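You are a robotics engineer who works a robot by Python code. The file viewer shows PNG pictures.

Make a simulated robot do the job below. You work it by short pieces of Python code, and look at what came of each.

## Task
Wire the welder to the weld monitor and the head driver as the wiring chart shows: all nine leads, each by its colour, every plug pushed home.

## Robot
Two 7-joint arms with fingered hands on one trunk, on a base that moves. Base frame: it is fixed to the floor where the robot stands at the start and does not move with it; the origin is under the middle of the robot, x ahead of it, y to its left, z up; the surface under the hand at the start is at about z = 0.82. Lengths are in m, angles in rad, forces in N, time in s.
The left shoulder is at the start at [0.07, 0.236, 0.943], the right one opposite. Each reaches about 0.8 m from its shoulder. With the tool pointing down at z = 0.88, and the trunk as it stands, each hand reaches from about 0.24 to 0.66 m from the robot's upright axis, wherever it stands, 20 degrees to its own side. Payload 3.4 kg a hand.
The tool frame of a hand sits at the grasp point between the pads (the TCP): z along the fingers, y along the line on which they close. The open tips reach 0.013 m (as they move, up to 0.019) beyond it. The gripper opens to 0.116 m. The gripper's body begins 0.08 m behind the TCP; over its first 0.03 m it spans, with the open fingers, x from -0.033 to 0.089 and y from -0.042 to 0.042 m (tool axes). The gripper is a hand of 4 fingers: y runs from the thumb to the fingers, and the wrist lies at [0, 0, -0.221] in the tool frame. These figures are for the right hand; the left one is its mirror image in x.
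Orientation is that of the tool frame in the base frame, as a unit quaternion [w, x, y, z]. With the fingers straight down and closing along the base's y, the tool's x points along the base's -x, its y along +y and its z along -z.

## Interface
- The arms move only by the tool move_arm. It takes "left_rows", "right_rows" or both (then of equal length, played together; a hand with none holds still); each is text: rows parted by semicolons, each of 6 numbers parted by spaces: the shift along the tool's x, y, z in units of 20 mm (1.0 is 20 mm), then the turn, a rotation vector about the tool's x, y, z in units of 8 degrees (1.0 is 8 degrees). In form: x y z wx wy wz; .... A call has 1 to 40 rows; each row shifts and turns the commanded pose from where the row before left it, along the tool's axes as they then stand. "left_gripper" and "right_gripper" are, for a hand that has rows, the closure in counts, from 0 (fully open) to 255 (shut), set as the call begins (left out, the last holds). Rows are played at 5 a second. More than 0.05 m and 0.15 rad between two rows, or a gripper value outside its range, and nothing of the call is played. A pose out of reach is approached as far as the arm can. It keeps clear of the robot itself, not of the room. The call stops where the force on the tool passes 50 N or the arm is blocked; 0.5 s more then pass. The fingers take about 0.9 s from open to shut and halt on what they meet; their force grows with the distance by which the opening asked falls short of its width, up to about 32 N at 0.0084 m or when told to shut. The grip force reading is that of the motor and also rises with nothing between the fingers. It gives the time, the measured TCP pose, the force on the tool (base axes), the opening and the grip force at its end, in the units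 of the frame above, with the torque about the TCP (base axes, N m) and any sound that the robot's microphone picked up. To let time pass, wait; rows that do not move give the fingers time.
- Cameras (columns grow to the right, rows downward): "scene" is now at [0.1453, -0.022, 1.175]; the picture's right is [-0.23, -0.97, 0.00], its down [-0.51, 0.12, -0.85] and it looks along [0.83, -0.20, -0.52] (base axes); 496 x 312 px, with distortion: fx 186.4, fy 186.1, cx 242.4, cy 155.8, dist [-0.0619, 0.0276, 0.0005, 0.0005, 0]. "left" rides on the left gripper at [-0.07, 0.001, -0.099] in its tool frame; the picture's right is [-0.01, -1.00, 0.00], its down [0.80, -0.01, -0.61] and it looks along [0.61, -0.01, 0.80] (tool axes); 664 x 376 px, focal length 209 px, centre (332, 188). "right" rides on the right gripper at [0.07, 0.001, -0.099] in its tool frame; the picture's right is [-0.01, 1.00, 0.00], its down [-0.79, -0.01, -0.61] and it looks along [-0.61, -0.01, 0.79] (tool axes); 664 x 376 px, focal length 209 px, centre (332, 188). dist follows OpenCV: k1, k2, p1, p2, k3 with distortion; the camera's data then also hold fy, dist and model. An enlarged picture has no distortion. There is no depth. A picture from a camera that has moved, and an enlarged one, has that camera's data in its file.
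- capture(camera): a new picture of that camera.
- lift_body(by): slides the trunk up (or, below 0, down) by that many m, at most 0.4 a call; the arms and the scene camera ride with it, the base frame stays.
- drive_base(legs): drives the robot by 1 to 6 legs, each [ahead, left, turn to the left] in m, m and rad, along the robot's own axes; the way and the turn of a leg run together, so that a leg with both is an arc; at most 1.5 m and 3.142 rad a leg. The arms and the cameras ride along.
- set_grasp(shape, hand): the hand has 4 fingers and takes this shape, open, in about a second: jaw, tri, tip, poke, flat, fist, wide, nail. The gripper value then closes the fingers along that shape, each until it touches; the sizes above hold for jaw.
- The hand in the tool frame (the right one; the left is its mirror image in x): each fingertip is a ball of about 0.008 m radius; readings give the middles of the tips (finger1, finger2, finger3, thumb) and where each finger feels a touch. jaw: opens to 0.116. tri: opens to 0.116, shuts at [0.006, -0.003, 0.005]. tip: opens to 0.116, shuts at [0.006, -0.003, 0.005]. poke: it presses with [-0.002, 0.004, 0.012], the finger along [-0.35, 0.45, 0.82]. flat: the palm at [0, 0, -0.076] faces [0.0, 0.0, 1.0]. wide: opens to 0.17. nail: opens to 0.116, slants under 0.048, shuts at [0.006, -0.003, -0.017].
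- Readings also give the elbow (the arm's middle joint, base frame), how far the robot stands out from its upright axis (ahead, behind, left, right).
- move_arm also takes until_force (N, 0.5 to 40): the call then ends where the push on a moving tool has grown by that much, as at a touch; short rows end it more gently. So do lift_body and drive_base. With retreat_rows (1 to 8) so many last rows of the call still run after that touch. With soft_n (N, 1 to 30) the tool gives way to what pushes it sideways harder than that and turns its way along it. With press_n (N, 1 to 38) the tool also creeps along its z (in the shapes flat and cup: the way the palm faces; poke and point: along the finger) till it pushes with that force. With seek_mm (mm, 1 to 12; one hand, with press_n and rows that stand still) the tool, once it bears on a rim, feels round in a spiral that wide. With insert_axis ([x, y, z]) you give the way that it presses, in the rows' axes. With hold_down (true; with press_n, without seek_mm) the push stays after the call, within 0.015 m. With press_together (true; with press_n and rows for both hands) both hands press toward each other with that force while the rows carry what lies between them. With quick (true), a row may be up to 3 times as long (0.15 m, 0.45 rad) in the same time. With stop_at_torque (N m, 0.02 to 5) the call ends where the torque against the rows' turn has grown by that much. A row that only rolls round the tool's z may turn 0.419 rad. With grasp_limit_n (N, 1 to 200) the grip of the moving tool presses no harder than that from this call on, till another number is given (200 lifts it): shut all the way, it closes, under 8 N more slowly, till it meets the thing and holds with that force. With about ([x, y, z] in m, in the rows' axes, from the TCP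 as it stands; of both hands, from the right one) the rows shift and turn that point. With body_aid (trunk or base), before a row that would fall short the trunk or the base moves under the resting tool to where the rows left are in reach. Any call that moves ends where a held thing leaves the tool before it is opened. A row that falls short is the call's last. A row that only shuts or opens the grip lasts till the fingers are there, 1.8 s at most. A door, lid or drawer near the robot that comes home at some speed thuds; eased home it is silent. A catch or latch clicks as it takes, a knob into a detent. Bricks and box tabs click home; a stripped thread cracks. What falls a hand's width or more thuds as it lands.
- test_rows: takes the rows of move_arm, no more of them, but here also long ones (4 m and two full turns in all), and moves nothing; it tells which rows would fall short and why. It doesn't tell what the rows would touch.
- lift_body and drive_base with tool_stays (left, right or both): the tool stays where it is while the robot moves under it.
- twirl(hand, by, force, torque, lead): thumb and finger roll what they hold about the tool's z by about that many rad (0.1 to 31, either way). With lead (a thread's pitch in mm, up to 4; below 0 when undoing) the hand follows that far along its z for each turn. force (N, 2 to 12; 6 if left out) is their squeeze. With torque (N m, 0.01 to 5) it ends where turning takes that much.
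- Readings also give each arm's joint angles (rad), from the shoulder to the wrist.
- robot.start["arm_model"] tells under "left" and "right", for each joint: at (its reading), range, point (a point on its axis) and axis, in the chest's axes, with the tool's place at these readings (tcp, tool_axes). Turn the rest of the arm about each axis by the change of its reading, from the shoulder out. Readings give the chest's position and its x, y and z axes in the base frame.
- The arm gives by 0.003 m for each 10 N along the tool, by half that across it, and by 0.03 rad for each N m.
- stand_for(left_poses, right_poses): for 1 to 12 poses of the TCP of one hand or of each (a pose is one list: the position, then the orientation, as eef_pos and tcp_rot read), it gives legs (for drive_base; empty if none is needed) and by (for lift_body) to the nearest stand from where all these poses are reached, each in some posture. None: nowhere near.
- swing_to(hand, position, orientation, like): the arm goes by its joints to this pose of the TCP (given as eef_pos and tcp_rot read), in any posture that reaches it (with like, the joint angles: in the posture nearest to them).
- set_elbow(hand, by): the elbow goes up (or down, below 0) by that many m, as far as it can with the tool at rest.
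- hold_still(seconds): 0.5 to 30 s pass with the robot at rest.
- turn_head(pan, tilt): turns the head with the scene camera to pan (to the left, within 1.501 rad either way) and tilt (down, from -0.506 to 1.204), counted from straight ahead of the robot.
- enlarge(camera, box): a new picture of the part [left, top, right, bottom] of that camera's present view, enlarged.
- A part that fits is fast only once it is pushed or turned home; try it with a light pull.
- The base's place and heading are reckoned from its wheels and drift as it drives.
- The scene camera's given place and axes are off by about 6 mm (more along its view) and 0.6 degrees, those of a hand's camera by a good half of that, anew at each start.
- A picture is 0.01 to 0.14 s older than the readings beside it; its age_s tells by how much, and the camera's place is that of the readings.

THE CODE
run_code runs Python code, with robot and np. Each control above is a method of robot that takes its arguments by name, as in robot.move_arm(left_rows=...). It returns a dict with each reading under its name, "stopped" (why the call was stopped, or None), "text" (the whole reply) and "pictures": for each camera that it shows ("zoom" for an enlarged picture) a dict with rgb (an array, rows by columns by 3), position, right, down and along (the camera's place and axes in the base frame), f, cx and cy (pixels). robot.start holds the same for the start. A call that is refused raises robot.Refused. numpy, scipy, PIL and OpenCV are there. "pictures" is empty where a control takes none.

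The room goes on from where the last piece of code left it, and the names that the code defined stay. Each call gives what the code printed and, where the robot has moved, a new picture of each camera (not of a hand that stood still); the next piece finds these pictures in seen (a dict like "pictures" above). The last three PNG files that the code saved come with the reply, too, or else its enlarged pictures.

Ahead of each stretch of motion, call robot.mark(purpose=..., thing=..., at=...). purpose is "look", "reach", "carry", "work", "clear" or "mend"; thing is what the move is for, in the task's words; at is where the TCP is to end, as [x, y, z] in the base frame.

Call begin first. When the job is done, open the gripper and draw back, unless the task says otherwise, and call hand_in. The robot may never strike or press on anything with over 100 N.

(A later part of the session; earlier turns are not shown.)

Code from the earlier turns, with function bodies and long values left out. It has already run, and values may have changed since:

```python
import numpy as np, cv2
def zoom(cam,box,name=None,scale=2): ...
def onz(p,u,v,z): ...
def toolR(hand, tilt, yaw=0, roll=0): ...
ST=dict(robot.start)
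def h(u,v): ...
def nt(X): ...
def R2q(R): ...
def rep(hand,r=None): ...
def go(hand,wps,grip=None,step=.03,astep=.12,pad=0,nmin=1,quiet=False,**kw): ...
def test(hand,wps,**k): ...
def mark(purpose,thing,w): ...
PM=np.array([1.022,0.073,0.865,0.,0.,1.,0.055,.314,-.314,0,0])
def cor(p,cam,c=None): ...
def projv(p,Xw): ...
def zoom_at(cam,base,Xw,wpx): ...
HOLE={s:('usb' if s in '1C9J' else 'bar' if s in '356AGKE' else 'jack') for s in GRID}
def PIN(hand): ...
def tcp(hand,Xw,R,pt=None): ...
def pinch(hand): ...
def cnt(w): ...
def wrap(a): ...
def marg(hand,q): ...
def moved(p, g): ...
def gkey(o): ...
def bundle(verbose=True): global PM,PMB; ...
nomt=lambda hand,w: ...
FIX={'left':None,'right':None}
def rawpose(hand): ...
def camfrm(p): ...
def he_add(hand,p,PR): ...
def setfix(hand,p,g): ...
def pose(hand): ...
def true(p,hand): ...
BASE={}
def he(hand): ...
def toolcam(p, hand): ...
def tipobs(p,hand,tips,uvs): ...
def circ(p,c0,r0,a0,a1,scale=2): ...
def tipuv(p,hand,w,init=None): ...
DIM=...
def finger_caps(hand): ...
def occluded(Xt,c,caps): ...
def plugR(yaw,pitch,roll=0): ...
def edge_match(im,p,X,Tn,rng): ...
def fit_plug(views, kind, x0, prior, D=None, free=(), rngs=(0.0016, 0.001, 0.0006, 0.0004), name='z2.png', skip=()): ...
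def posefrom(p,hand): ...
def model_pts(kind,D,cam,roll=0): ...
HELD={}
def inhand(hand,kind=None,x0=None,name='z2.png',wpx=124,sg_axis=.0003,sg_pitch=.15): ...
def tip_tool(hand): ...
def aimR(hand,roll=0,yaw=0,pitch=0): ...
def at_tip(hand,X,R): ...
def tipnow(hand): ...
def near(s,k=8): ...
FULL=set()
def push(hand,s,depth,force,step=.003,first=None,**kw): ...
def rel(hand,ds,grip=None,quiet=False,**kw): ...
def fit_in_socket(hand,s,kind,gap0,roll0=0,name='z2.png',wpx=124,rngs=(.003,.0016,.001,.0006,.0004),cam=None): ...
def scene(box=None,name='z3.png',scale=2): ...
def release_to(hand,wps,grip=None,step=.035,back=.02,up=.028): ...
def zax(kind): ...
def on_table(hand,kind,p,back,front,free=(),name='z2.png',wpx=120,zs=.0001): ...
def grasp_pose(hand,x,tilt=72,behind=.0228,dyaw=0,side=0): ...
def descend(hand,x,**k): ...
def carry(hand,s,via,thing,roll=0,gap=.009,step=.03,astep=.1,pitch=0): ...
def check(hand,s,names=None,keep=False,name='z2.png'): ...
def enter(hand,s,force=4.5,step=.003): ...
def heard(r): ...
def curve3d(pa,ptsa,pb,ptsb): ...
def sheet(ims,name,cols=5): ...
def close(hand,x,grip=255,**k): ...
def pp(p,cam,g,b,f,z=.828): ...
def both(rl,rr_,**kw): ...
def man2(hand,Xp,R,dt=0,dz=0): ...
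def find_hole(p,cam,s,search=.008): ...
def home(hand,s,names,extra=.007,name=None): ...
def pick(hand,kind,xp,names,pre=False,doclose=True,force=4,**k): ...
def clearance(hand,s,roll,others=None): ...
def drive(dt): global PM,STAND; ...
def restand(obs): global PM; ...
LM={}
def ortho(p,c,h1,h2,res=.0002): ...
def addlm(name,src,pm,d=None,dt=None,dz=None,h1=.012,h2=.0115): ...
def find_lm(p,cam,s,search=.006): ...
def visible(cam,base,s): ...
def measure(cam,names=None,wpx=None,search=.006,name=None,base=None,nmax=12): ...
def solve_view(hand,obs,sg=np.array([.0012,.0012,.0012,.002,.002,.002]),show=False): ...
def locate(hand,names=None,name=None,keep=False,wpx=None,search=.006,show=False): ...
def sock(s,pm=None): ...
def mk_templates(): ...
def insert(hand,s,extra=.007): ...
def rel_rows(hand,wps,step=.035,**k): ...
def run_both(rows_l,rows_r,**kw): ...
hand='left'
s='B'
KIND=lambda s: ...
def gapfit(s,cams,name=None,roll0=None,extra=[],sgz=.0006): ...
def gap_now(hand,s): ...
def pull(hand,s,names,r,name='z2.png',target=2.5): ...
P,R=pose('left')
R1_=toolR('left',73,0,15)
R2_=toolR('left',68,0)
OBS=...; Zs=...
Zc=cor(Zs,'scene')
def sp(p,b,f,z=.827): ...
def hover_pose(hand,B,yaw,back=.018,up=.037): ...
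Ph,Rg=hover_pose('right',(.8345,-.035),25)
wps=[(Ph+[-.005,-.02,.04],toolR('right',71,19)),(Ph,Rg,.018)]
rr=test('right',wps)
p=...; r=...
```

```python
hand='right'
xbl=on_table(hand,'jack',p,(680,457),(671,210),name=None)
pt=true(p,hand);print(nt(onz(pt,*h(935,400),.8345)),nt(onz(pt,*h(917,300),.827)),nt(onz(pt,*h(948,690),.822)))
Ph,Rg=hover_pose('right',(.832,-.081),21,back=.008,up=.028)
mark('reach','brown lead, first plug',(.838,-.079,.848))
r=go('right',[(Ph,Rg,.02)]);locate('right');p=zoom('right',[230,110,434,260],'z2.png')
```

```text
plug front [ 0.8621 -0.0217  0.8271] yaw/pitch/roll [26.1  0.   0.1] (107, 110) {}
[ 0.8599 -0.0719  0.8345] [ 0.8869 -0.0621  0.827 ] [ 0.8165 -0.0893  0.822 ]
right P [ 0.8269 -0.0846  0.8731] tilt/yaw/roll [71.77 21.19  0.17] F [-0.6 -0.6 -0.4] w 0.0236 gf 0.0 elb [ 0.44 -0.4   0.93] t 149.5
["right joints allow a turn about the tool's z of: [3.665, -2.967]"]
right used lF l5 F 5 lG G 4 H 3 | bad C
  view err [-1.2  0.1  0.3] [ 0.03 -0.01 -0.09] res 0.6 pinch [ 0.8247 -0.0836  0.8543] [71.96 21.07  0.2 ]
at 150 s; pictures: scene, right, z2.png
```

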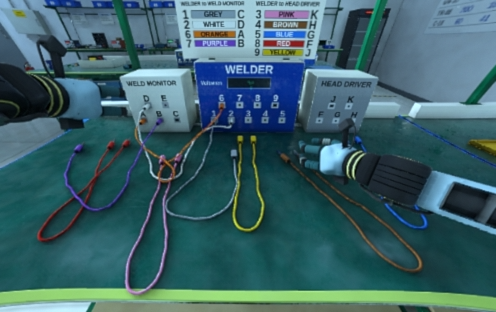

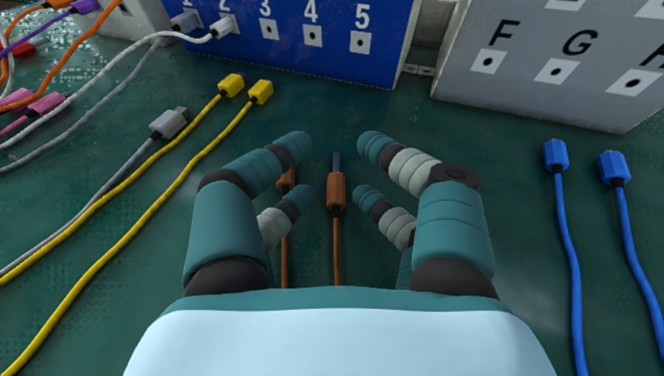

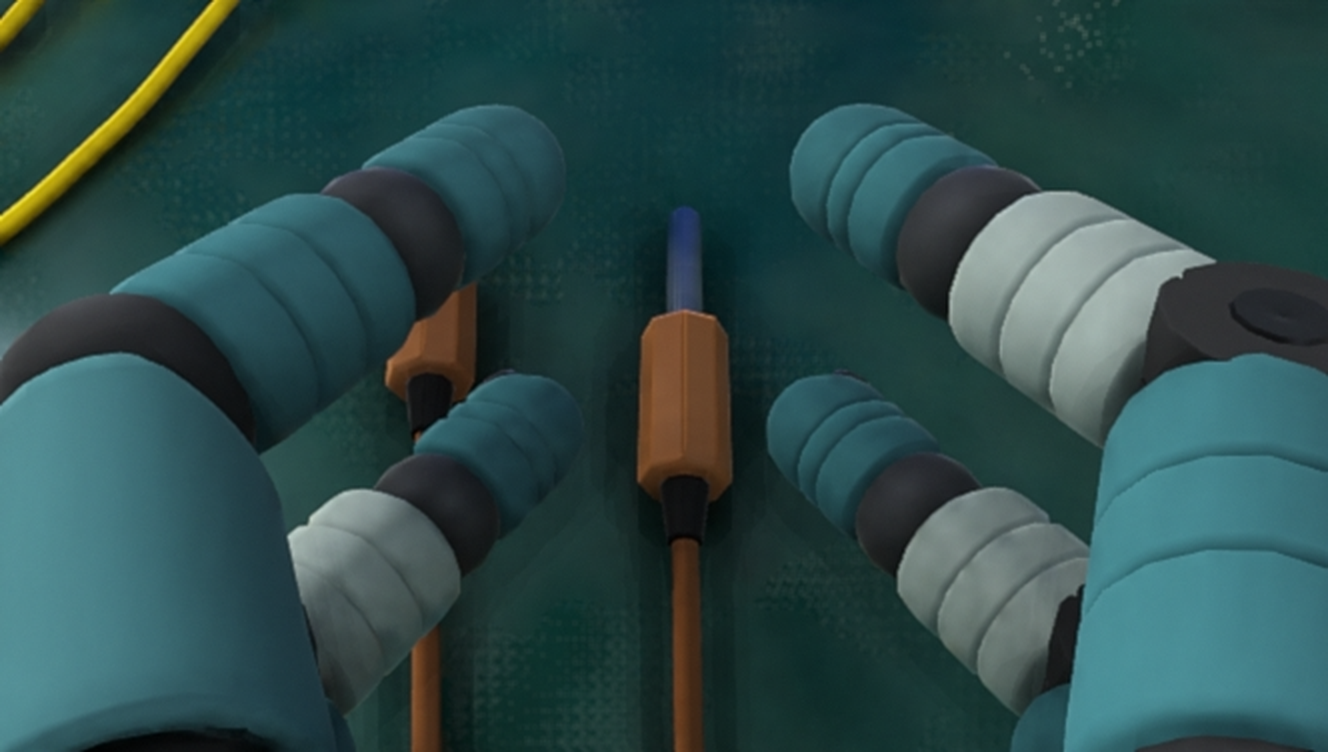

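```python
def grasp_pose(hand,x,tilt=72,behind=.0237,dyaw=0,side=0):
    R=toolR(hand,tilt,np.degrees(x[3])+dyaw);A=plugR(x[3],0);X=x[:3]-A[:,0]*behind+A[:,1]*side;X[2]=PM[2]-.0428+.0004
    return X,R
def insert(hand,s,extra=.009):
    dep=enter(hand,s)
    r=home(hand,s,None,extra=extra)
    if r is None: return False
    snap=any('snap' in l for l in heard(r))
    for k in range(2):
        check(hand,s,name='z1.png');g=gap_now(hand,s)-(.7 if HOLE[s]=='usb' else 0);Fv=nt(r[hand+'_mean force']);print('gap under load %.2f'%g)
        if snap and g<.75: break
        if g>3 or k==1: print('NOT HOME',snap);LASTR[hand]=r;return False
        d=np.array([np.clip((19+Fv[0])*.00045,0,.004),np.clip(Fv[1]*.0004,-.0015,.0015),np.clip(Fv[2]*.0006,-.002,.002)])
        r=rel(hand,[d/2,d/2,(0,0,0),(0,0,0)],quiet=True);print(' again',(d*1000).round(1),heard(r),nt(r[hand+'_mean force']).round(1));snap|=any('snap' in l for l in heard(r))
    pull(hand,s,None,r);FULL.add(s);return True
LASTR={}
xp=on_table(hand,'jack',p,(685,486),(685,212),name=None)
xp=pick(hand,'jack',xp,None)
if hand in HELD:
    s='H';t0=tipnow(hand)
    r=carry(hand,s,[t0+[0,0,.025],(.90,-.14,.895),(.93,-.27,.895),(.985,-.298,.875)],'brown lead to driver socket H',step=.03)
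    if r: check(hand,s,keep=True)
```

```text
plug front [ 0.8604 -0.0716  0.827 ] yaw/pitch/roll [20.5 -0.  -1.6] (107, 107) {}
right P [ 0.8393 -0.0812  0.8467] tilt/yaw/roll [71.93 20.78  0.18] F [-1.   0.3  2.3] w 0.0237 gf 0.1 elb [ 0.45 -0.4   0.92] t 152.2
['right_touch: [-, [-0.0237, 0.0216, 0.0112], [-0.025, -0.021, 0.0098], -]', "right joints allow a turn about the tool's z of: [4.887, -3.142]"]
right used 5 F 4 G | bad 
  view err [-1.8  0.4  0.6] [ 0.08 -0.01 -0.05] res 0.3 pinch [ 0.8381 -0.0804  0.8276] [71.97 20.61  0.16]
pinch error [-0.  -0.5  0.2] [1.754, 1.237, -1.726, 2.229, -2.606, 0.689, -0.363]
plug moved [ 0.  -0.1  0.1] 0.0 (100, 104)
right P [ 0.8398 -0.0819  0.8463] tilt/yaw/roll [71.93 20.55  0.06] F [ 1.4 -0.2  2.8] w 0.0035 gf 31.7 elb [ 0.45 -0.4   0.92] t 154.6
['right_touch: [-, [-0.019, 0.0084, 0.0046], [-0.0183, -0.007, 0.0037], -]'] [[0.0192, 0.0052, 0.0033], [-0.0191, 0.012, 0.0046], [-0.0188, -0.012, 0.0036], [0.0188, -0.004, 0.0023]]
right used 5 F 4 G | bad 
  view err [-0.4  0.5  0.6] [ 0.05 -0.02 -0.1 ] res 0.7 pinch [ 0.8381 -0.0813  0.8277] [71.99 20.61  0.1 ]
held: front [ 0.8585 -0.0732  0.8289] yaw/pitch/roll [ 22.3  -1.5 -18.6] pinch behind front 21.9 tip [ 0.8861 -0.0618  0.8281] tip in tool [-2.6 -1.4 54.1] (49, 56)
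14 rows: every row is in reach
right fingertips at the last pose, as now bent (base frame): [[0.831, -0.588, 0.903], [0.821, -0.592, 0.866], [0.828, -0.569, 0.867], [0.834, -0.579, 0.904]]
right P [ 0.9649 -0.2963  0.8858] tilt/yaw/roll [73.23 -1.03 -0.27] F [-0.1 -0.3 -1.3] w 0.0035 gf 31.7 elb [ 0.46 -0.39  0.93] t 158.0
['right_touch: [-, [-0.0194, 0.0081, 0.0056], [-0.019, -0.007, 0.004], -]', "right joints allow a turn about the tool's z of: [4.887, -2.793]"]
[1.843, 1.19, -1.766, 1.609, -2.365, 0.56, -0.625]
right used K lH J lG G lF F 5 | bad 
  view err [-2.1 -0.3 -0.3] [-0.12 -0.06 -0.11] res 1.1 pinch [ 0.9629 -0.2953  0.8658] [73.43 -1.44 -0.39]
held: front [ 0.9866 -0.2955  0.8655] yaw/pitch/roll [  0.4   0.8 -14.3] pinch behind front 23.5 tip [ 1.0164 -0.2953  0.8659] tip in tool [-3.6 -1.4 56.2] (45, 57)
tip - socket [-7.2  0.4 -3.8]
at 158 s; pictures: scene, right, z1.png, z2.png
```

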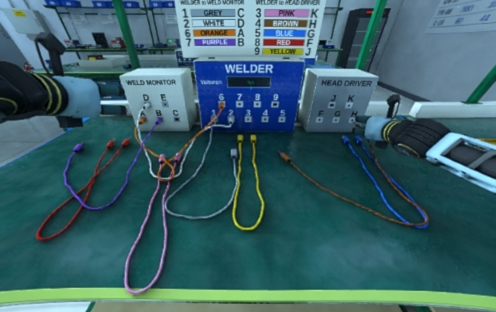

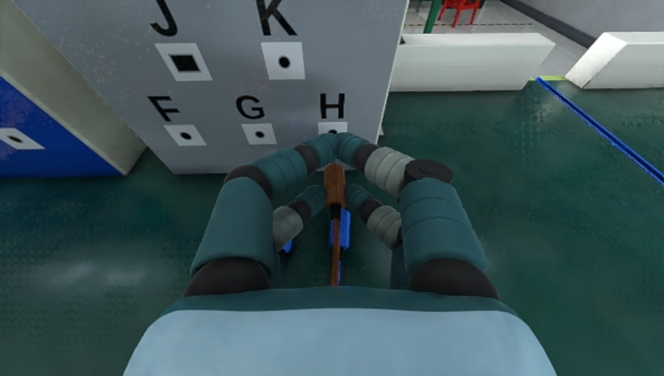

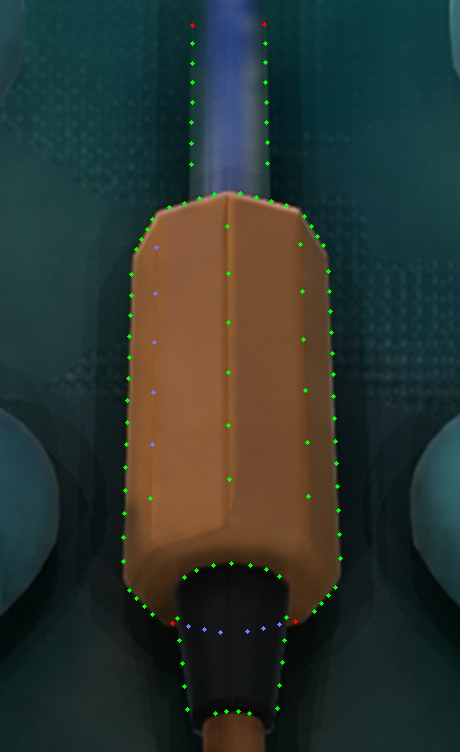

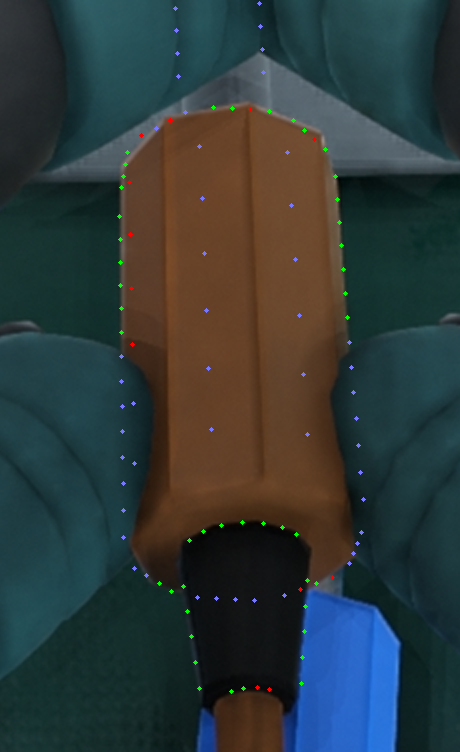

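```python
def inhand(hand,kind=None,x0=None,name='z2.png',wpx=124,sg_axis=.0003,sg_pitch=.15,multi=None):
    P,R=pose(hand);base=BASE[hand];H=HELD.get(hand);first=x0 is not None
    if x0 is None:
        kind=H['kind'];a=R@H['a'];u=R@H['u'];yaw=np.arctan2(a[1],a[0]);pit=np.arcsin(a[2]);R0_=plugR(yaw,pit)
        x0=np.r_[P+R@H['f'],yaw,pit,np.arctan2(-u@R0_[:,1],u@R0_[:,2])];piv=H['piv']
    else:
        a=plugR(x0[3],x0[4])[:,0];pp=pinch(hand);q=x0[:3]+a*((pp-x0[:3])@a);piv=R.T@(q-P)
    u,v=projv(cor(toolcam(base,hand),hand),PIN(hand)+[0,0,.008]);hp=wpx*376/664
    p=zoom(hand,[int(u-wpx/2),int(v-hp/2),int(u+wpx/2),int(v+hp/2)]);pt=true(p,hand);pv=P+R@piv
    def prior(x):
        Rp=plugR(x[3],x[4]);e=Rp.T@(pv-x[:3]);return np.array([e[1]/.0015,e[2]/sg_axis,(x[4]-x0[4])/sg_pitch])
    best=None
    for k,dr in enumerate((0,.2,-.2,.39)):
        xs=np.array(x0,float);xs[5]+=dr
        o=fit_plug([(pt,(P,R,finger_caps(hand)))],kind,xs,prior,name=None,skip=('pin','tip','pinf') if kind=='jack' else (),rngs=(.002,.0012,.0007,.0004))
        if best is None or o[2][0]>best[2][0]: best=o
        if kind=='usb' or (not(first or multi) and best[2][0]>.88*best[2][1]): break
    x,_,inl,vs=best;sheet(vs,name)
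    Rp=plugR(x[3],x[4],x[5]);HELD[hand]=dict(kind=kind,f=R.T@(x[:3]-P),a=R.T@Rp[:,0],u=R.T@Rp[:,2],piv=piv,pic=p,vis=vs[0])
    tip=x[:3]+Rp[:,0]*DIM[kind]['pl']
    print('held: yaw/pitch/roll',np.degrees(x[3:6]).round(1),'pinch behind front %.1f'%(-(Rp.T@(pv-x[:3]))[0]*1000),'tip',tip,'in tool',(R.T@(tip-P)*1000).round(1),inl)
    return x
inhand(hand,multi=True);print(((tipnow(hand)-sock(s))*1000).round(1),HELD[hand]['piv'])
```

```text
held: yaw/pitch/roll [-0.1  0.4  8.9] pinch behind front 23.6 tip [ 1.0165 -0.2958  0.8653] in tool [-4.1 -0.9 56.4] (65, 70)
[-7.2 -0.1 -4.3] [-0.0196 -0.0012  0.0052]
at 158 s; pictures: z2.png
```

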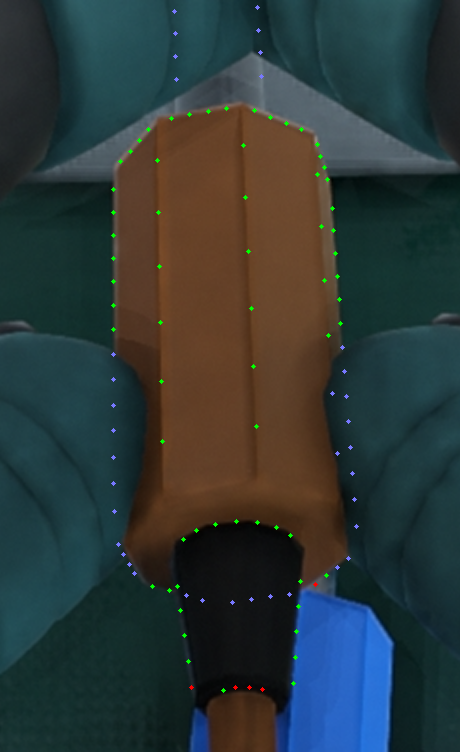

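```python
insert(hand,s)
```

```text
right P [ 0.9871 -0.2965  0.8897] tilt/yaw/roll [73.4  -1.1  -0.34] F [ 3.5 -1.  -0.4] w 0.0035 gf 32.1 elb [ 0.48 -0.38  0.94] t 161.0
STOPPED stopped in row 12 (right hand): the force on the tool changed by as much as was asked; the commanded pose now lies on the row's line, as far along as the tool got
['right_touch: [-, [-0.0195, 0.0082, 0.005], [-0.0187, -0.0077, 0.0047], -]', "right joints allow a turn about the tool's z of: [4.712, -2.793]", "stopped in row 12 (right hand): the force on the tool changed by as much as was asked; the commanded pose now lies on the row's line, as far along as the tool got"]
depth by reading 15.0 of 29.9
right used lK K lJ J lG lF F | bad 
  view err [-1.4  0.8 -1. ] [-0.05 -0.04  0.03] res 1.3 pinch [ 0.9857 -0.2946  0.8689] [73.58 -1.24 -0.39]
held: yaw/pitch/roll [-0.7  0.8  9.2] pinch behind front 25.3 tip [ 1.0409 -0.2957  0.8667] in tool [-5.5 -0.  58.6] (60, 69)
tip - socket [17.3  0.  -3. ]
right P [ 1.0033 -0.2964  0.8876] tilt/yaw/roll [73.04 -1.3  -0.26] F [-9.2 -1.3  0.7] w 0.0037 gf 31.7 elb [ 0.5  -0.37  0.93] t 163.2
['heard: snap'] mean F [-10.4  -0.8   0.3]
right used lK K lJ J lF F | bad H
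  view err [-1.3  0.1 -0.1] [-0.05 -0.12  0.  ] res 1.5 pinch [ 1.0017 -0.2949  0.8689] [73.13 -1.42 -0.36]
held: yaw/pitch/roll [-0.   0.1 11. ] pinch behind front 23.0 tip [ 1.0546 -0.2953  0.8682] in tool [-4.2 -0.8 55.8] (60, 66)
tip - socket [31.   0.4 -1.4]
gap under load 0.10
pull F [ 2.9 -2.4  1.5] []
right used lK K lJ J lF F | bad H
  view err [-2.3 -0.2 -1. ] [-0.02 -0.02  0.06] res 1.3 pinch [ 1.001  -0.2947  0.8687] [73.51 -1.35 -0.44]
held: yaw/pitch/roll [-0.1  0.6  9.6] pinch behind front 23.9 tip [ 1.0548 -0.2954  0.8684] in tool [-4.  -0.6 56.7] (59, 67)
depth after pull [31.2  0.4 -1.3] gap 0.00
at 164 s; pictures: scene, right, z1.png, z2.png
```

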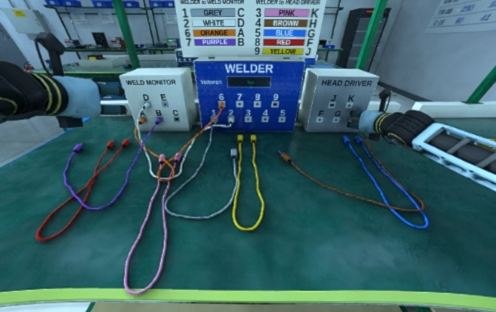

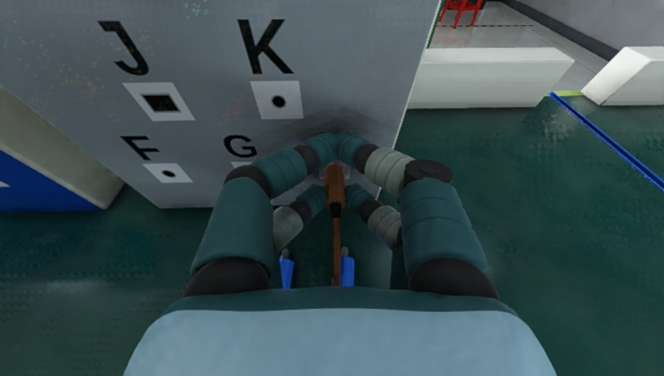

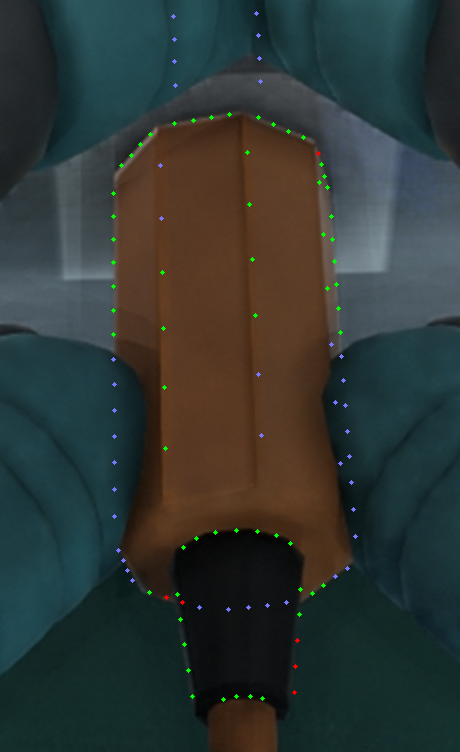

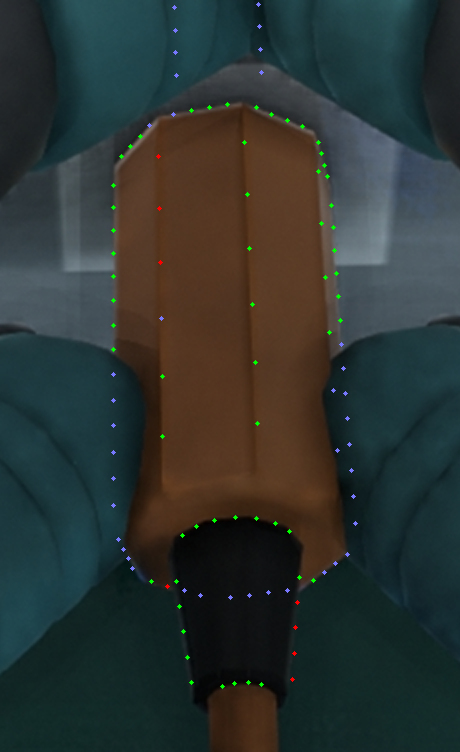

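```python
import inspect
def inhand(hand,kind=None,x0=None,name='z2.png',wpx=124,sg_axis=.00015,sg_pitch=.1,multi=None):
    P,R=pose(hand);base=BASE[hand];H=HELD.get(hand);first=x0 is not None
    if x0 is None:
        kind=H['kind'];a=R@H['a'];u=R@H['u'];yaw=np.arctan2(a[1],a[0]);pit=np.arcsin(a[2]);R0_=plugR(yaw,pit)
        x0=np.r_[P+R@H['f'],yaw,pit,np.arctan2(-u@R0_[:,1],u@R0_[:,2])];piv=H['piv']
    else:
        a=plugR(x0[3],x0[4])[:,0];pp=pinch(hand);q=x0[:3]+a*((pp-x0[:3])@a);piv=R.T@(q-P)
    u,v=projv(cor(toolcam(base,hand),hand),PIN(hand)+[0,0,.008]);hp=wpx*376/664
    p=zoom(hand,[int(u-wpx/2),int(v-hp/2),int(u+wpx/2),int(v+hp/2)]);pt=true(p,hand);pv=P+R@piv
    def prior(x):
        Rp=plugR(x[3],x[4]);e=Rp.T@(pv-x[:3]);z=e[2]/sg_axis/3
        return np.array([e[1]/.0015,z,z,z,z,z,z,z,z,z,(x[4]-x0[4])/sg_pitch])
    best=None
    for k,dr in enumerate((0,.2,-.2,.39)):
        xs=np.array(x0,float);xs[5]+=dr
        o=fit_plug([(pt,(P,R,finger_caps(hand)))],kind,xs,prior,name=None,free=('hw',) if kind=='usb' else ('r',),skip=('pin','tip','pinf') if kind=='jack' else (),rngs=(.002,.0012,.0007,.0004))
        if best is None or o[2][0]>best[2][0]: best=o
        if kind=='usb' or (not(first or multi) and best[2][0]>.88*best[2][1]): break
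    x,_,inl,vs=best;sheet(vs,name)
    Rp=plugR(x[3],x[4],x[5]);HELD[hand]=dict(kind=kind,f=R.T@(x[:3]-P),a=R.T@Rp[:,0],u=R.T@Rp[:,2],piv=piv,pic=p,vis=vs[0])
    tip=x[:3]+Rp[:,0]*DIM[kind]['pl']
    print('held: yaw/pitch/roll',np.degrees(x[3:6]).round(1),'pinch behind front %.1f'%(-(Rp.T@(pv-x[:3]))[0]*1000),'tip',tip,'in tool',(R.T@(tip-P)*1000).round(1),'size %.2f'%(x[6]*1000),inl)
    return x[:6]
inhand(hand,name=None);print(((tipnow(hand)-sock(s))*1000).round(1),gap_now(hand,s))
Zs=scene([255,135,335,185],'z1.png')
```

```text
held: yaw/pitch/roll [ 0.4  1.2 14.9] pinch behind front 23.9 tip [ 1.0548 -0.2947  0.8692] in tool [-3.2 -1.2 56.4] size 7.34 (52, 65)
[31.2  1.  -0.5] -0.37416380752053335
at 164 s; pictures: z1.png
```

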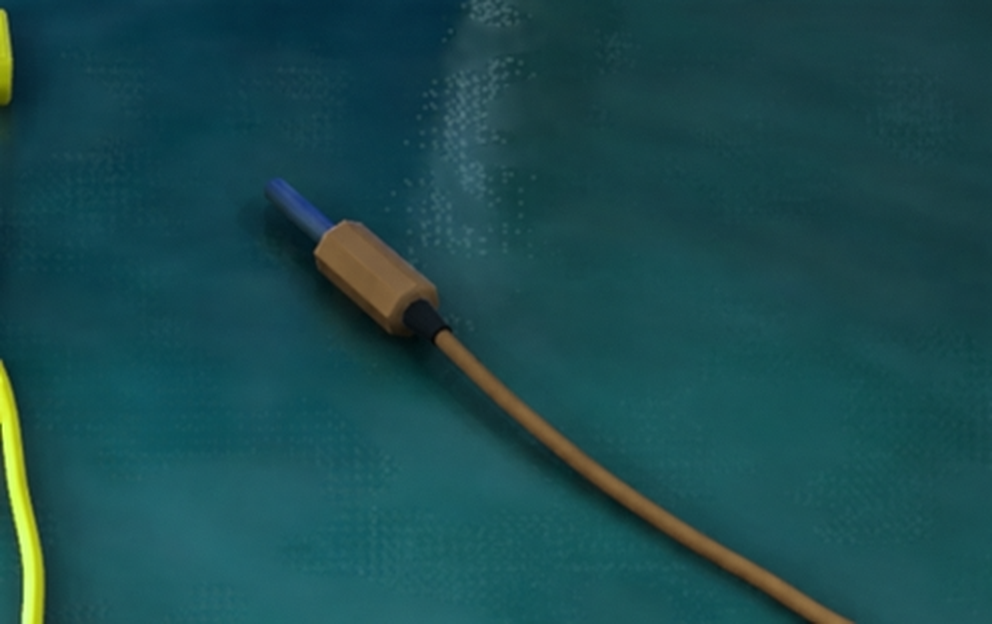

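```python
B,yw=sp(cor(Zs,'scene'),(415,310),(272,185));print(B,yw)
Ph,Rg=hover_pose('right',B,yw,back=.012,up=.032)
mark('reach','brown lead, second plug',(B[0]+.006,B[1]+.003,.848))
r=release_to('right',[(tcp('right',(.90,-.2,.915),Rg),toolR('right',72,12)),(Ph+[.005,-.015,.018],Rg),(Ph,Rg,.015)],grip=cnt(.026))
locate('right',keep=True);p=zoom('right',[230,110,434,260],'z2.png')
def auto_table(hand,kind,B,yw,name='z1.png',wpx=125):
    z=zax(kind);a=plugR(np.radians(yw),0)[:,0];B=np.array([B[0],B[1],z])
    q=zoom_at(hand,moved(BASE[hand],FIX[hand]['g']),B+a*.018,wpx);qt=true(q,hand);P,R=pose(hand);best=None
    for ro in ((0,) if kind=='usb' else (0,.26,-.26)):
        x0=np.r_[B+a*DIM[kind]['L'],np.radians(yw),0,ro]
        o=fit_plug([(qt,(P,R,finger_caps(hand)))],kind,x0,lambda x:np.array([(x[2]-z)/.0001]*3+[x[4]/.001]*3+[x[5]/(.01 if kind=='usb' else 10)]),name=None,rngs=(.004,.0025,.0012,.0007,.0004))
        if best is None or o[2][0]>best[2][0]: best=o
    x,D,inl,vs=best;sheet(vs,name);print('plug front',x[:3],'yaw/pitch/roll',np.degrees(x[3:6]).round(1),inl);return x[:6],inl[0]/max(inl[1],1)
xp,q=auto_table('right','jack',B,yw)
```

```text
[ 0.8361 -0.0358  0.827 ] 25.82410142410469
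right P [ 0.8242 -0.0412  0.8809] tilt/yaw/roll [72.14 25.97  0.09] F [ 0.3 -0.2 -0.2] w 0.0257 gf 0.1 elb [ 0.46 -0.39  0.94] t 167.7
["right joints allow a turn about the tool's z of: [4.887, -3.142]"]
[1.88, 1.171, -1.724, 2.246, -2.438, 0.707, -0.436]
right used l5 5 l4 lF 4 F l3 3 G | bad C
  view err [-0.1  0.1 -0.2] [-0.01 -0.01 -0.09] res 0.5 pinch [ 0.8233 -0.0405  0.8621] [72.19 25.72  0.09]
plug front [ 0.8623 -0.0219  0.8271] yaw/pitch/roll [26.1  0.   2.6] (106, 108)
at 168 s; pictures: scene, right, z2.png, z1.png
```

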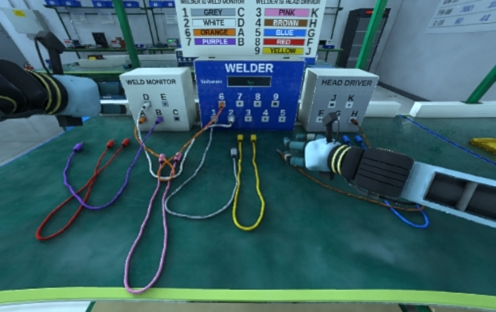

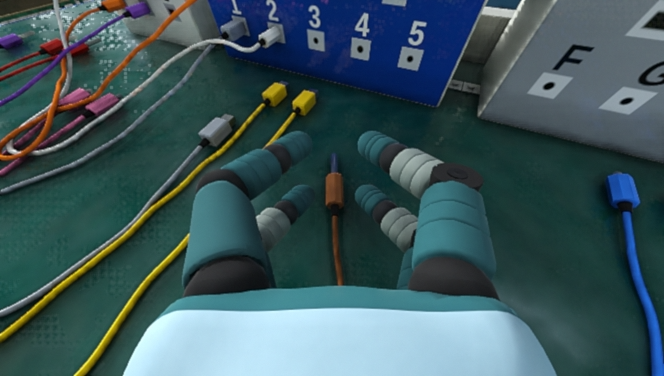

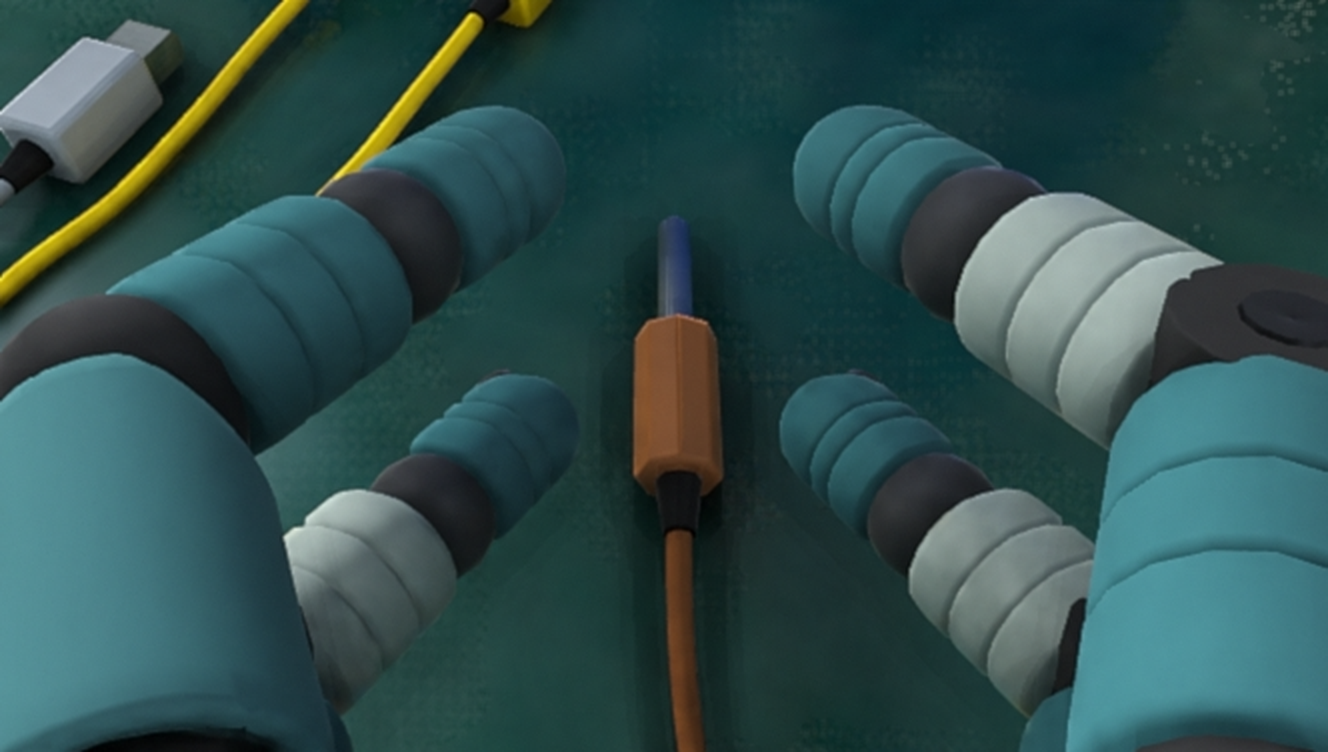

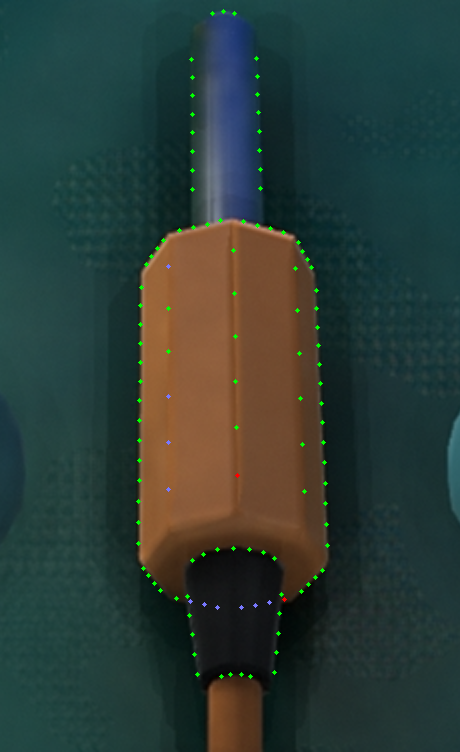

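```python
def grasp_pose(hand,x,tilt=72,behind=.0235,dyaw=0,side=0):
    R=toolR(hand,tilt,np.degrees(x[3])+dyaw);A=plugR(x[3],0);X=x[:3]-A[:,0]*behind+A[:,1]*side;X[2]=PM[2]-.0428+(.0009 if hand=='right' else .0005)
    return X,R
xp=pick(hand,'jack',xp,None)
if hand in HELD:
    s='4';t0=tipnow(hand)
    r=carry(hand,s,[t0+[.004,0,.022],(.94,.008,.868),(.985,.018,.871)],'brown lead to welder socket 4',step=.025)
    if r: check(hand,s,keep=True)
```

```text
right P [ 0.8431 -0.0326  0.8468] tilt/yaw/roll [71.98 26.38  0.08] F [0.8 0.5 0.1] w 0.0257 gf 0.0 elb [ 0.48 -0.38  0.92] t 170.1
["right joints allow a turn about the tool's z of: [4.887, -3.142]"]
right used 5 4 F 3 | bad 
  view err [-1.5 -0.1  0.1] [ 0.06  0.01 -0.08] res 0.4 pinch [ 0.8412 -0.032   0.828 ] [72.18 26.3   0.06]
pinch error [-0.   0.3  0. ] [1.768, 1.115, -1.73, 2.182, -2.587, 0.66, -0.363]
plug moved [ 0. -0.  0.] 0.0 (99, 106)
right P [ 0.8432 -0.0336  0.8453] tilt/yaw/roll [72.07 26.38  0.07] F [ 1.  -0.2  2.1] w 0.0029 gf 31.9 elb [ 0.48 -0.38  0.92] t 172.5
['right_touch: [-, [-0.0194, 0.0094, 0.0044], [-0.0189, -0.0063, 0.0038], -]'] [[0.0189, 0.0054, 0.0038], [-0.0185, 0.0144, 0.0048], [-0.0186, -0.0106, 0.003], [0.019, -0.0035, 0.002]]
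right used 5 4 F 3 | bad 
  view err [-1.8  0.5  0.5] [ 0.07 -0.   -0.02] res 0.2 pinch [ 0.8406 -0.0322  0.8277] [72.14 26.29  0.08]
held: yaw/pitch/roll [27.   0.   7.5] pinch behind front 23.1 tip [ 0.8886 -0.0099  0.8271] in tool [-3.3  1.2 55.6] size 7.62 (68, 70)
10 rows: every row is in reach
right fingertips at the last pose, as now bent (base frame): [[0.927, -0.288, 0.905], [0.913, -0.293, 0.869], [0.921, -0.27, 0.869], [0.928, -0.279, 0.906]]
right P [0.9619 0.0186 0.8886] tilt/yaw/roll [71.7  -0.52 -0.03] F [ 0.2  0.5 -0.4] w 0.0029 gf 32.0 elb [ 0.59 -0.24  0.96] t 175.6
['right_touch: [-, [-0.0181, 0.009, 0.0039], [-0.0183, -0.0068, 0.0046], -]', "right joints allow a turn about the tool's z of: [3.491, -3.491]"]
[1.78, 0.457, -1.667, 1.567, -2.606, 1.143, -0.147]
right used 8 9 l4 7 l3 l5 3 5 l2 lF F G | bad l1
  view err [-1.1  0.9 -0.5] [-0.04 -0.03 -0.2 ] res 1.0 pinch [0.9597 0.0197 0.8683] [71.78 -0.62 -0.13]
held: yaw/pitch/roll [ 0.1 -0.2  7.7] pinch behind front 23.2 tip [1.0127 0.0179 0.8675] in tool [-3.2  1.3 55.6] size 7.62 (66, 69)
tip - socket [-8.7 -1.3 -2.4]
at 176 s; pictures: scene, right, z1.png, z2.png
```

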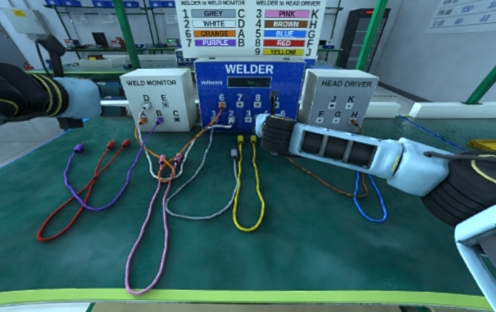

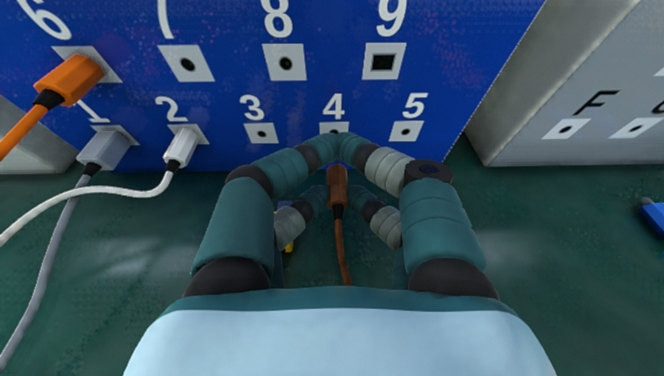

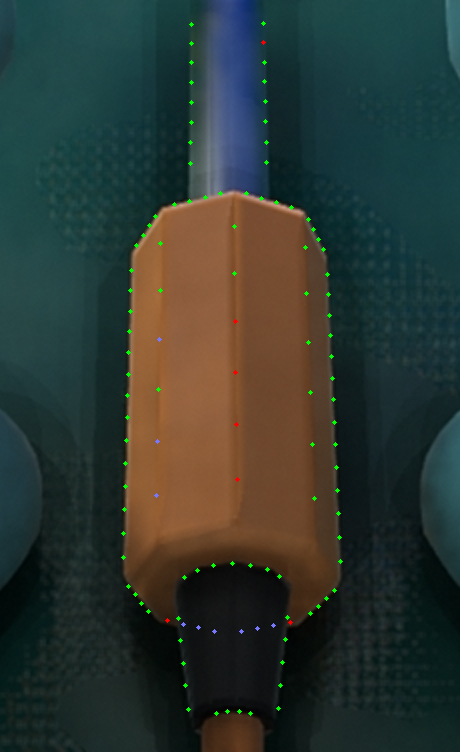

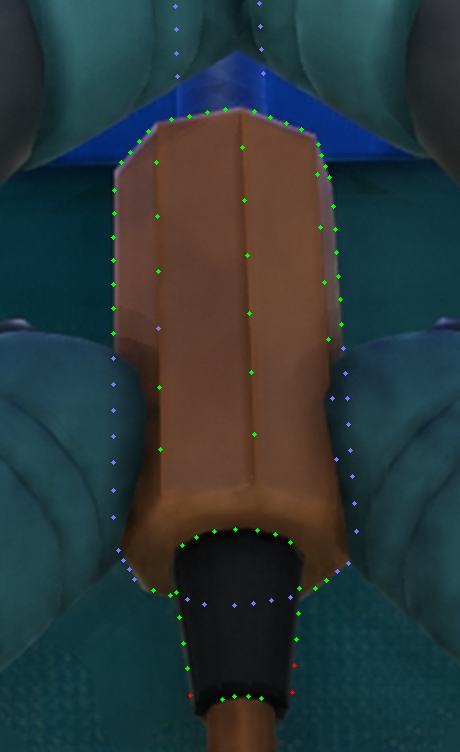

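```python
ok=insert(hand,s)
if ok:
    b=moved(BASE[hand],FIX[hand]['g']);ims=[]
    for o in '612':
        q=zoom_at(hand,b,sock(o)-[.012,0,0],130)
        if q: ims.append(q['rgb'])
    sheet(ims,'z3.png',2)
```

```text
right P [0.9852 0.0201 0.8896] tilt/yaw/roll [71.7  -0.52 -0.03] F [3.3 0.6 0.4] w 0.0029 gf 32.0 elb [ 0.6  -0.22  0.95] t 178.3
STOPPED stopped in row 11 (right hand): the force on the tool changed by as much as was asked; the commanded pose now lies on the row's line, as far along as the tool got
['right_touch: [-, [-0.0192, 0.0088, 0.004], [-0.0182, -0.0061, 0.0042], -]', "right joints allow a turn about the tool's z of: [3.491, -3.316]", "stopped in row 11 (right hand): the force on the tool changed by as much as was asked; the commanded pose now lies on the row's line, as far along as the tool got"]
depth by reading 14.6 of 29.9
right used l8 l9 8 9 l7 7 l3 l5 l2 lF F | bad l1
  view err [-1.8  1.   0.3] [-0.01 -0.   -0.14] res 1.1 pinch [0.9835 0.0207 0.8698] [71.86 -0.62 -0.11]
held: yaw/pitch/roll [ 0.6 -0.4  7.9] pinch behind front 23.3 tip [1.0366 0.0193 0.8688] in tool [-3.5  0.9 55.9] size 7.62 (66, 70)
tip - socket [15.2  0.1 -1.1]
right P [1.0016 0.0202 0.8883] tilt/yaw/roll [71.31 -0.59 -0.19] F [-14.   -1.5  -1.6] w 0.0034 gf 32.4 elb [ 0.6  -0.21  0.95] t 180.8
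['heard: snap'] mean F [-11.7  -1.9  -1. ]
right used l8 l9 8 9 l7 7 l2 F | bad 4 l1
  view err [-1.3  1.1 -0.3] [-0.15 -0.07 -0.09] res 1.2 pinch [1.0001 0.0215 0.8699] [71.48 -0.64 -0.22]
held: yaw/pitch/roll [-0.3 -1.3  7.2] pinch behind front 22.2 tip [1.0521 0.019  0.868 ] in tool [-4.2  1.9 54.9] size 7.51 (67, 72)
tip - socket [30.6 -0.1 -1.8]
gap under load 0.09
pull F [ 0.2 -0.4 -0.1] []
right used l8 l9 8 9 l7 7 l2 F | bad 4 l1
  view err [-1.7 -0.1 -0.6] [-0.18 -0.07 -0.09] res 1.4 pinch [0.9993 0.0214 0.8695] [71.77 -0.65 -0.15]
held: yaw/pitch/roll [-0.  -0.1  7.8] pinch behind front 23.1 tip [1.0522 0.0192 0.8687] in tool [-3.2  1.5 55.5] size 7.58 (64, 71)
depth after pull [30.8  0.  -1.2] gap -0.02
at 182 s; pictures: scene, right, z1.png, z2.png, z3.png
```

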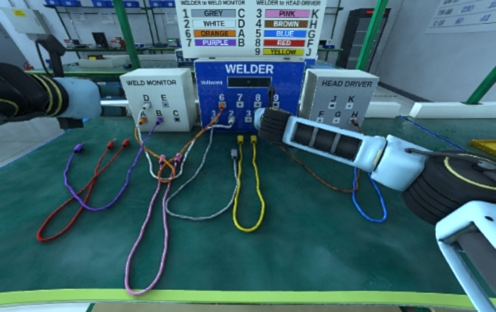

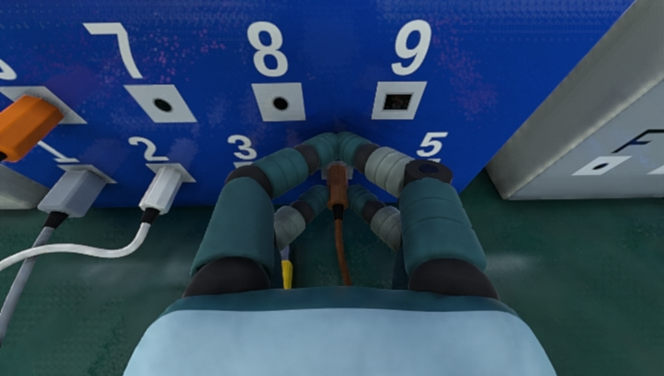

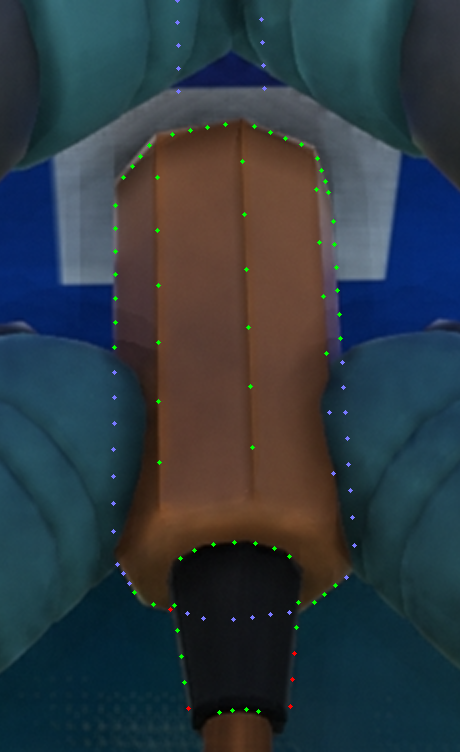

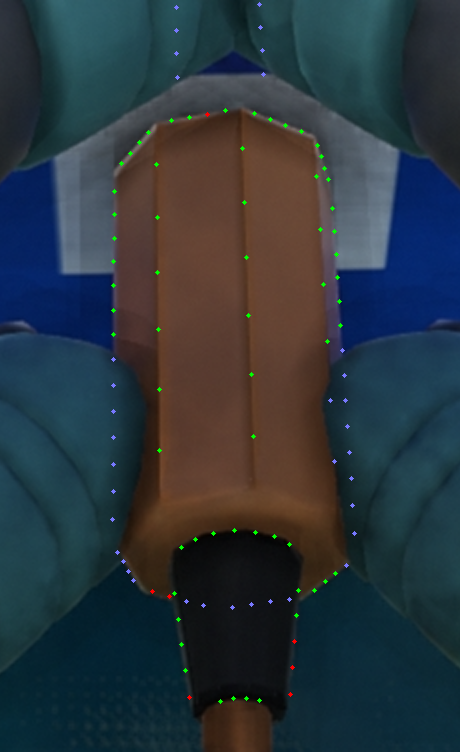

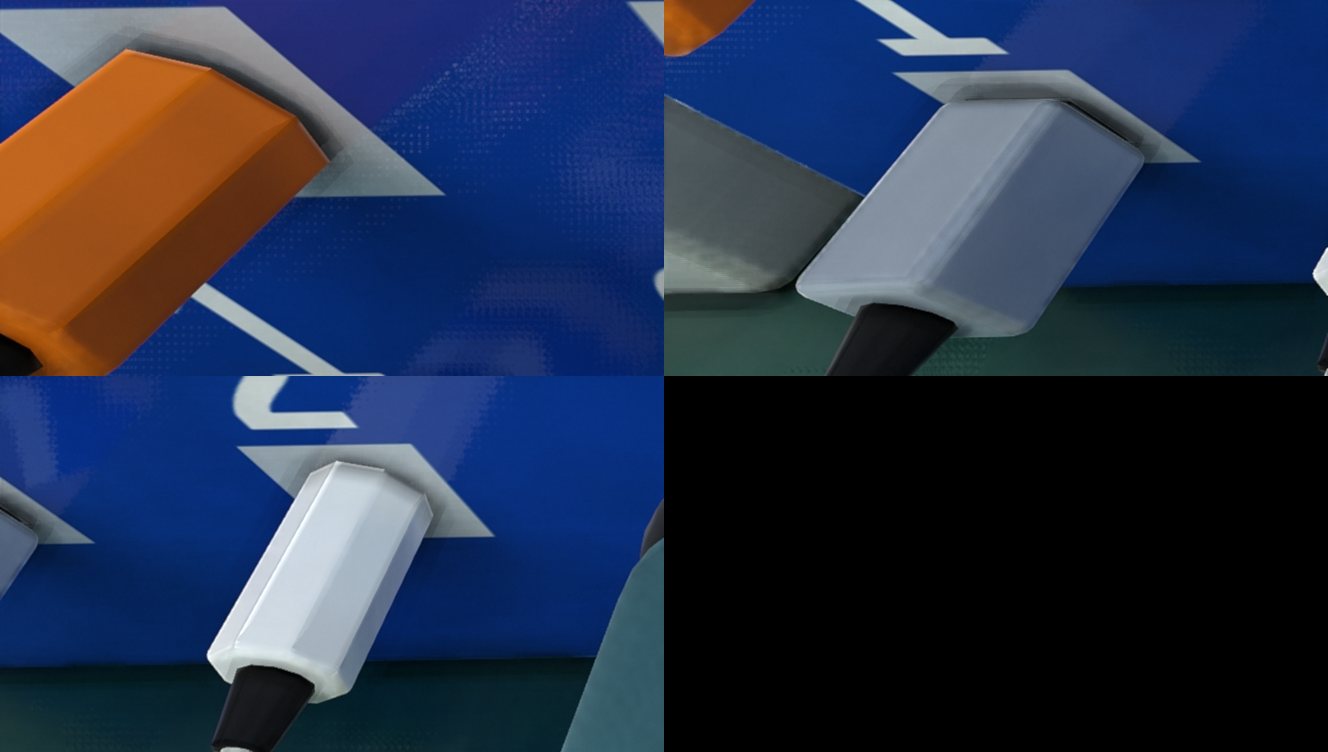

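```python
def sidegap(s,cam,wpx=130,name=None,dz=-.0003):
    S=sock(s)+[0,0,dz];q=zoom_at(cam,moved(BASE[cam],FIX[cam]['g']),S-[.016,0,0],wpx)
    if q is None: return None
    P,R=pose(cam);V=[(true(q,cam),(P,R,finger_caps(cam)))]
    def prior(x):
        a=plugR(x[3],x[4])[:,0];e=(x[:3]+a*(S[0]-x[0])/a[0]-S)/.0001
        return np.r_[[e[1],e[2]]*8,x[3]/.04,x[4]/.04,x[5]/(.03 if HOLE[s]=='usb' else 10)]
    best=None
    for ro in ([0] if HOLE[s]=='usb' else [0,.26,-.26]):
        o=fit_plug(V,HOLE[s],np.r_[S-[.0005,0,0],0,0,ro],prior,name=None,free=('hw',) if HOLE[s]=='usb' else ('r',),skip=('pin','tip','pinf'),rngs=(.002,.0012,.0007,.0004))
        if best is None or o[2][0]>best[2][0]: best=o
    x,_,inl,vs=best;sheet(vs,name)
    print(s,cam,'gap %.2f'%((S[0]-x[0])*1000-(.7 if HOLE[s]=='usb' else 0)),'off',((x[1:3]-S[1:])*1000).round(1),'y/p/r',np.degrees(x[3:6]).round(1),'size %.2f'%(x[6]*1000),inl);return cv2.resize(vs[0],None,fx=.6,fy=.6)
ims=[sidegap(o,'right',170 if o=='6' else 130) for o in '612'];sheet(ims,'z1.png',3)
locate('left');ims=[sidegap(o,'left',110) for o in 'ABD6']
Zs=scene([325,120,405,200],'z2.png')
```

```text
6 right gap 1.02 off [-0.  0.] y/p/r [ 3.1 -0.2 -1.8] size 7.52 (48, 52)
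1 right gap 1.02 off [-0.  -0.1] y/p/r [ 1.2  1.4 -1.5] size 6.94 (70, 80)
2 right gap -0.09 off [0. 0.] y/p/r [ 1.1 -0.8 -2.7] size 7.54 (84, 92)
left used M3 M4 M2 M5 M1 lE lD E V1 lB lC lA | bad 
  view err [1.3 0.5 0.8] [ 0.05  0.02 -0.07] res 1.1 pinch [0.8005 0.3899 0.9873] [67.86  0.58  0.13]
A left gap -0.45 off [ 0.3 -0. ] y/p/r [-0.1 -1.6  2.7] size 7.54 (81, 97)
B left gap -0.24 off [0. 0.] y/p/r [ -0.3   0.7 -15. ] size 7.48 (74, 97)
D left gap -0.48 off [0.2 0. ] y/p/r [ 0.3 -0.1 -0.6] size 7.54 (82, 99)
6 left gap 1.25 off [-0.1  0.4] y/p/r [ 1.6 -0.  -0.9] size 7.52 (89, 94)
at 182 s; pictures: z1.png, z2.png
```

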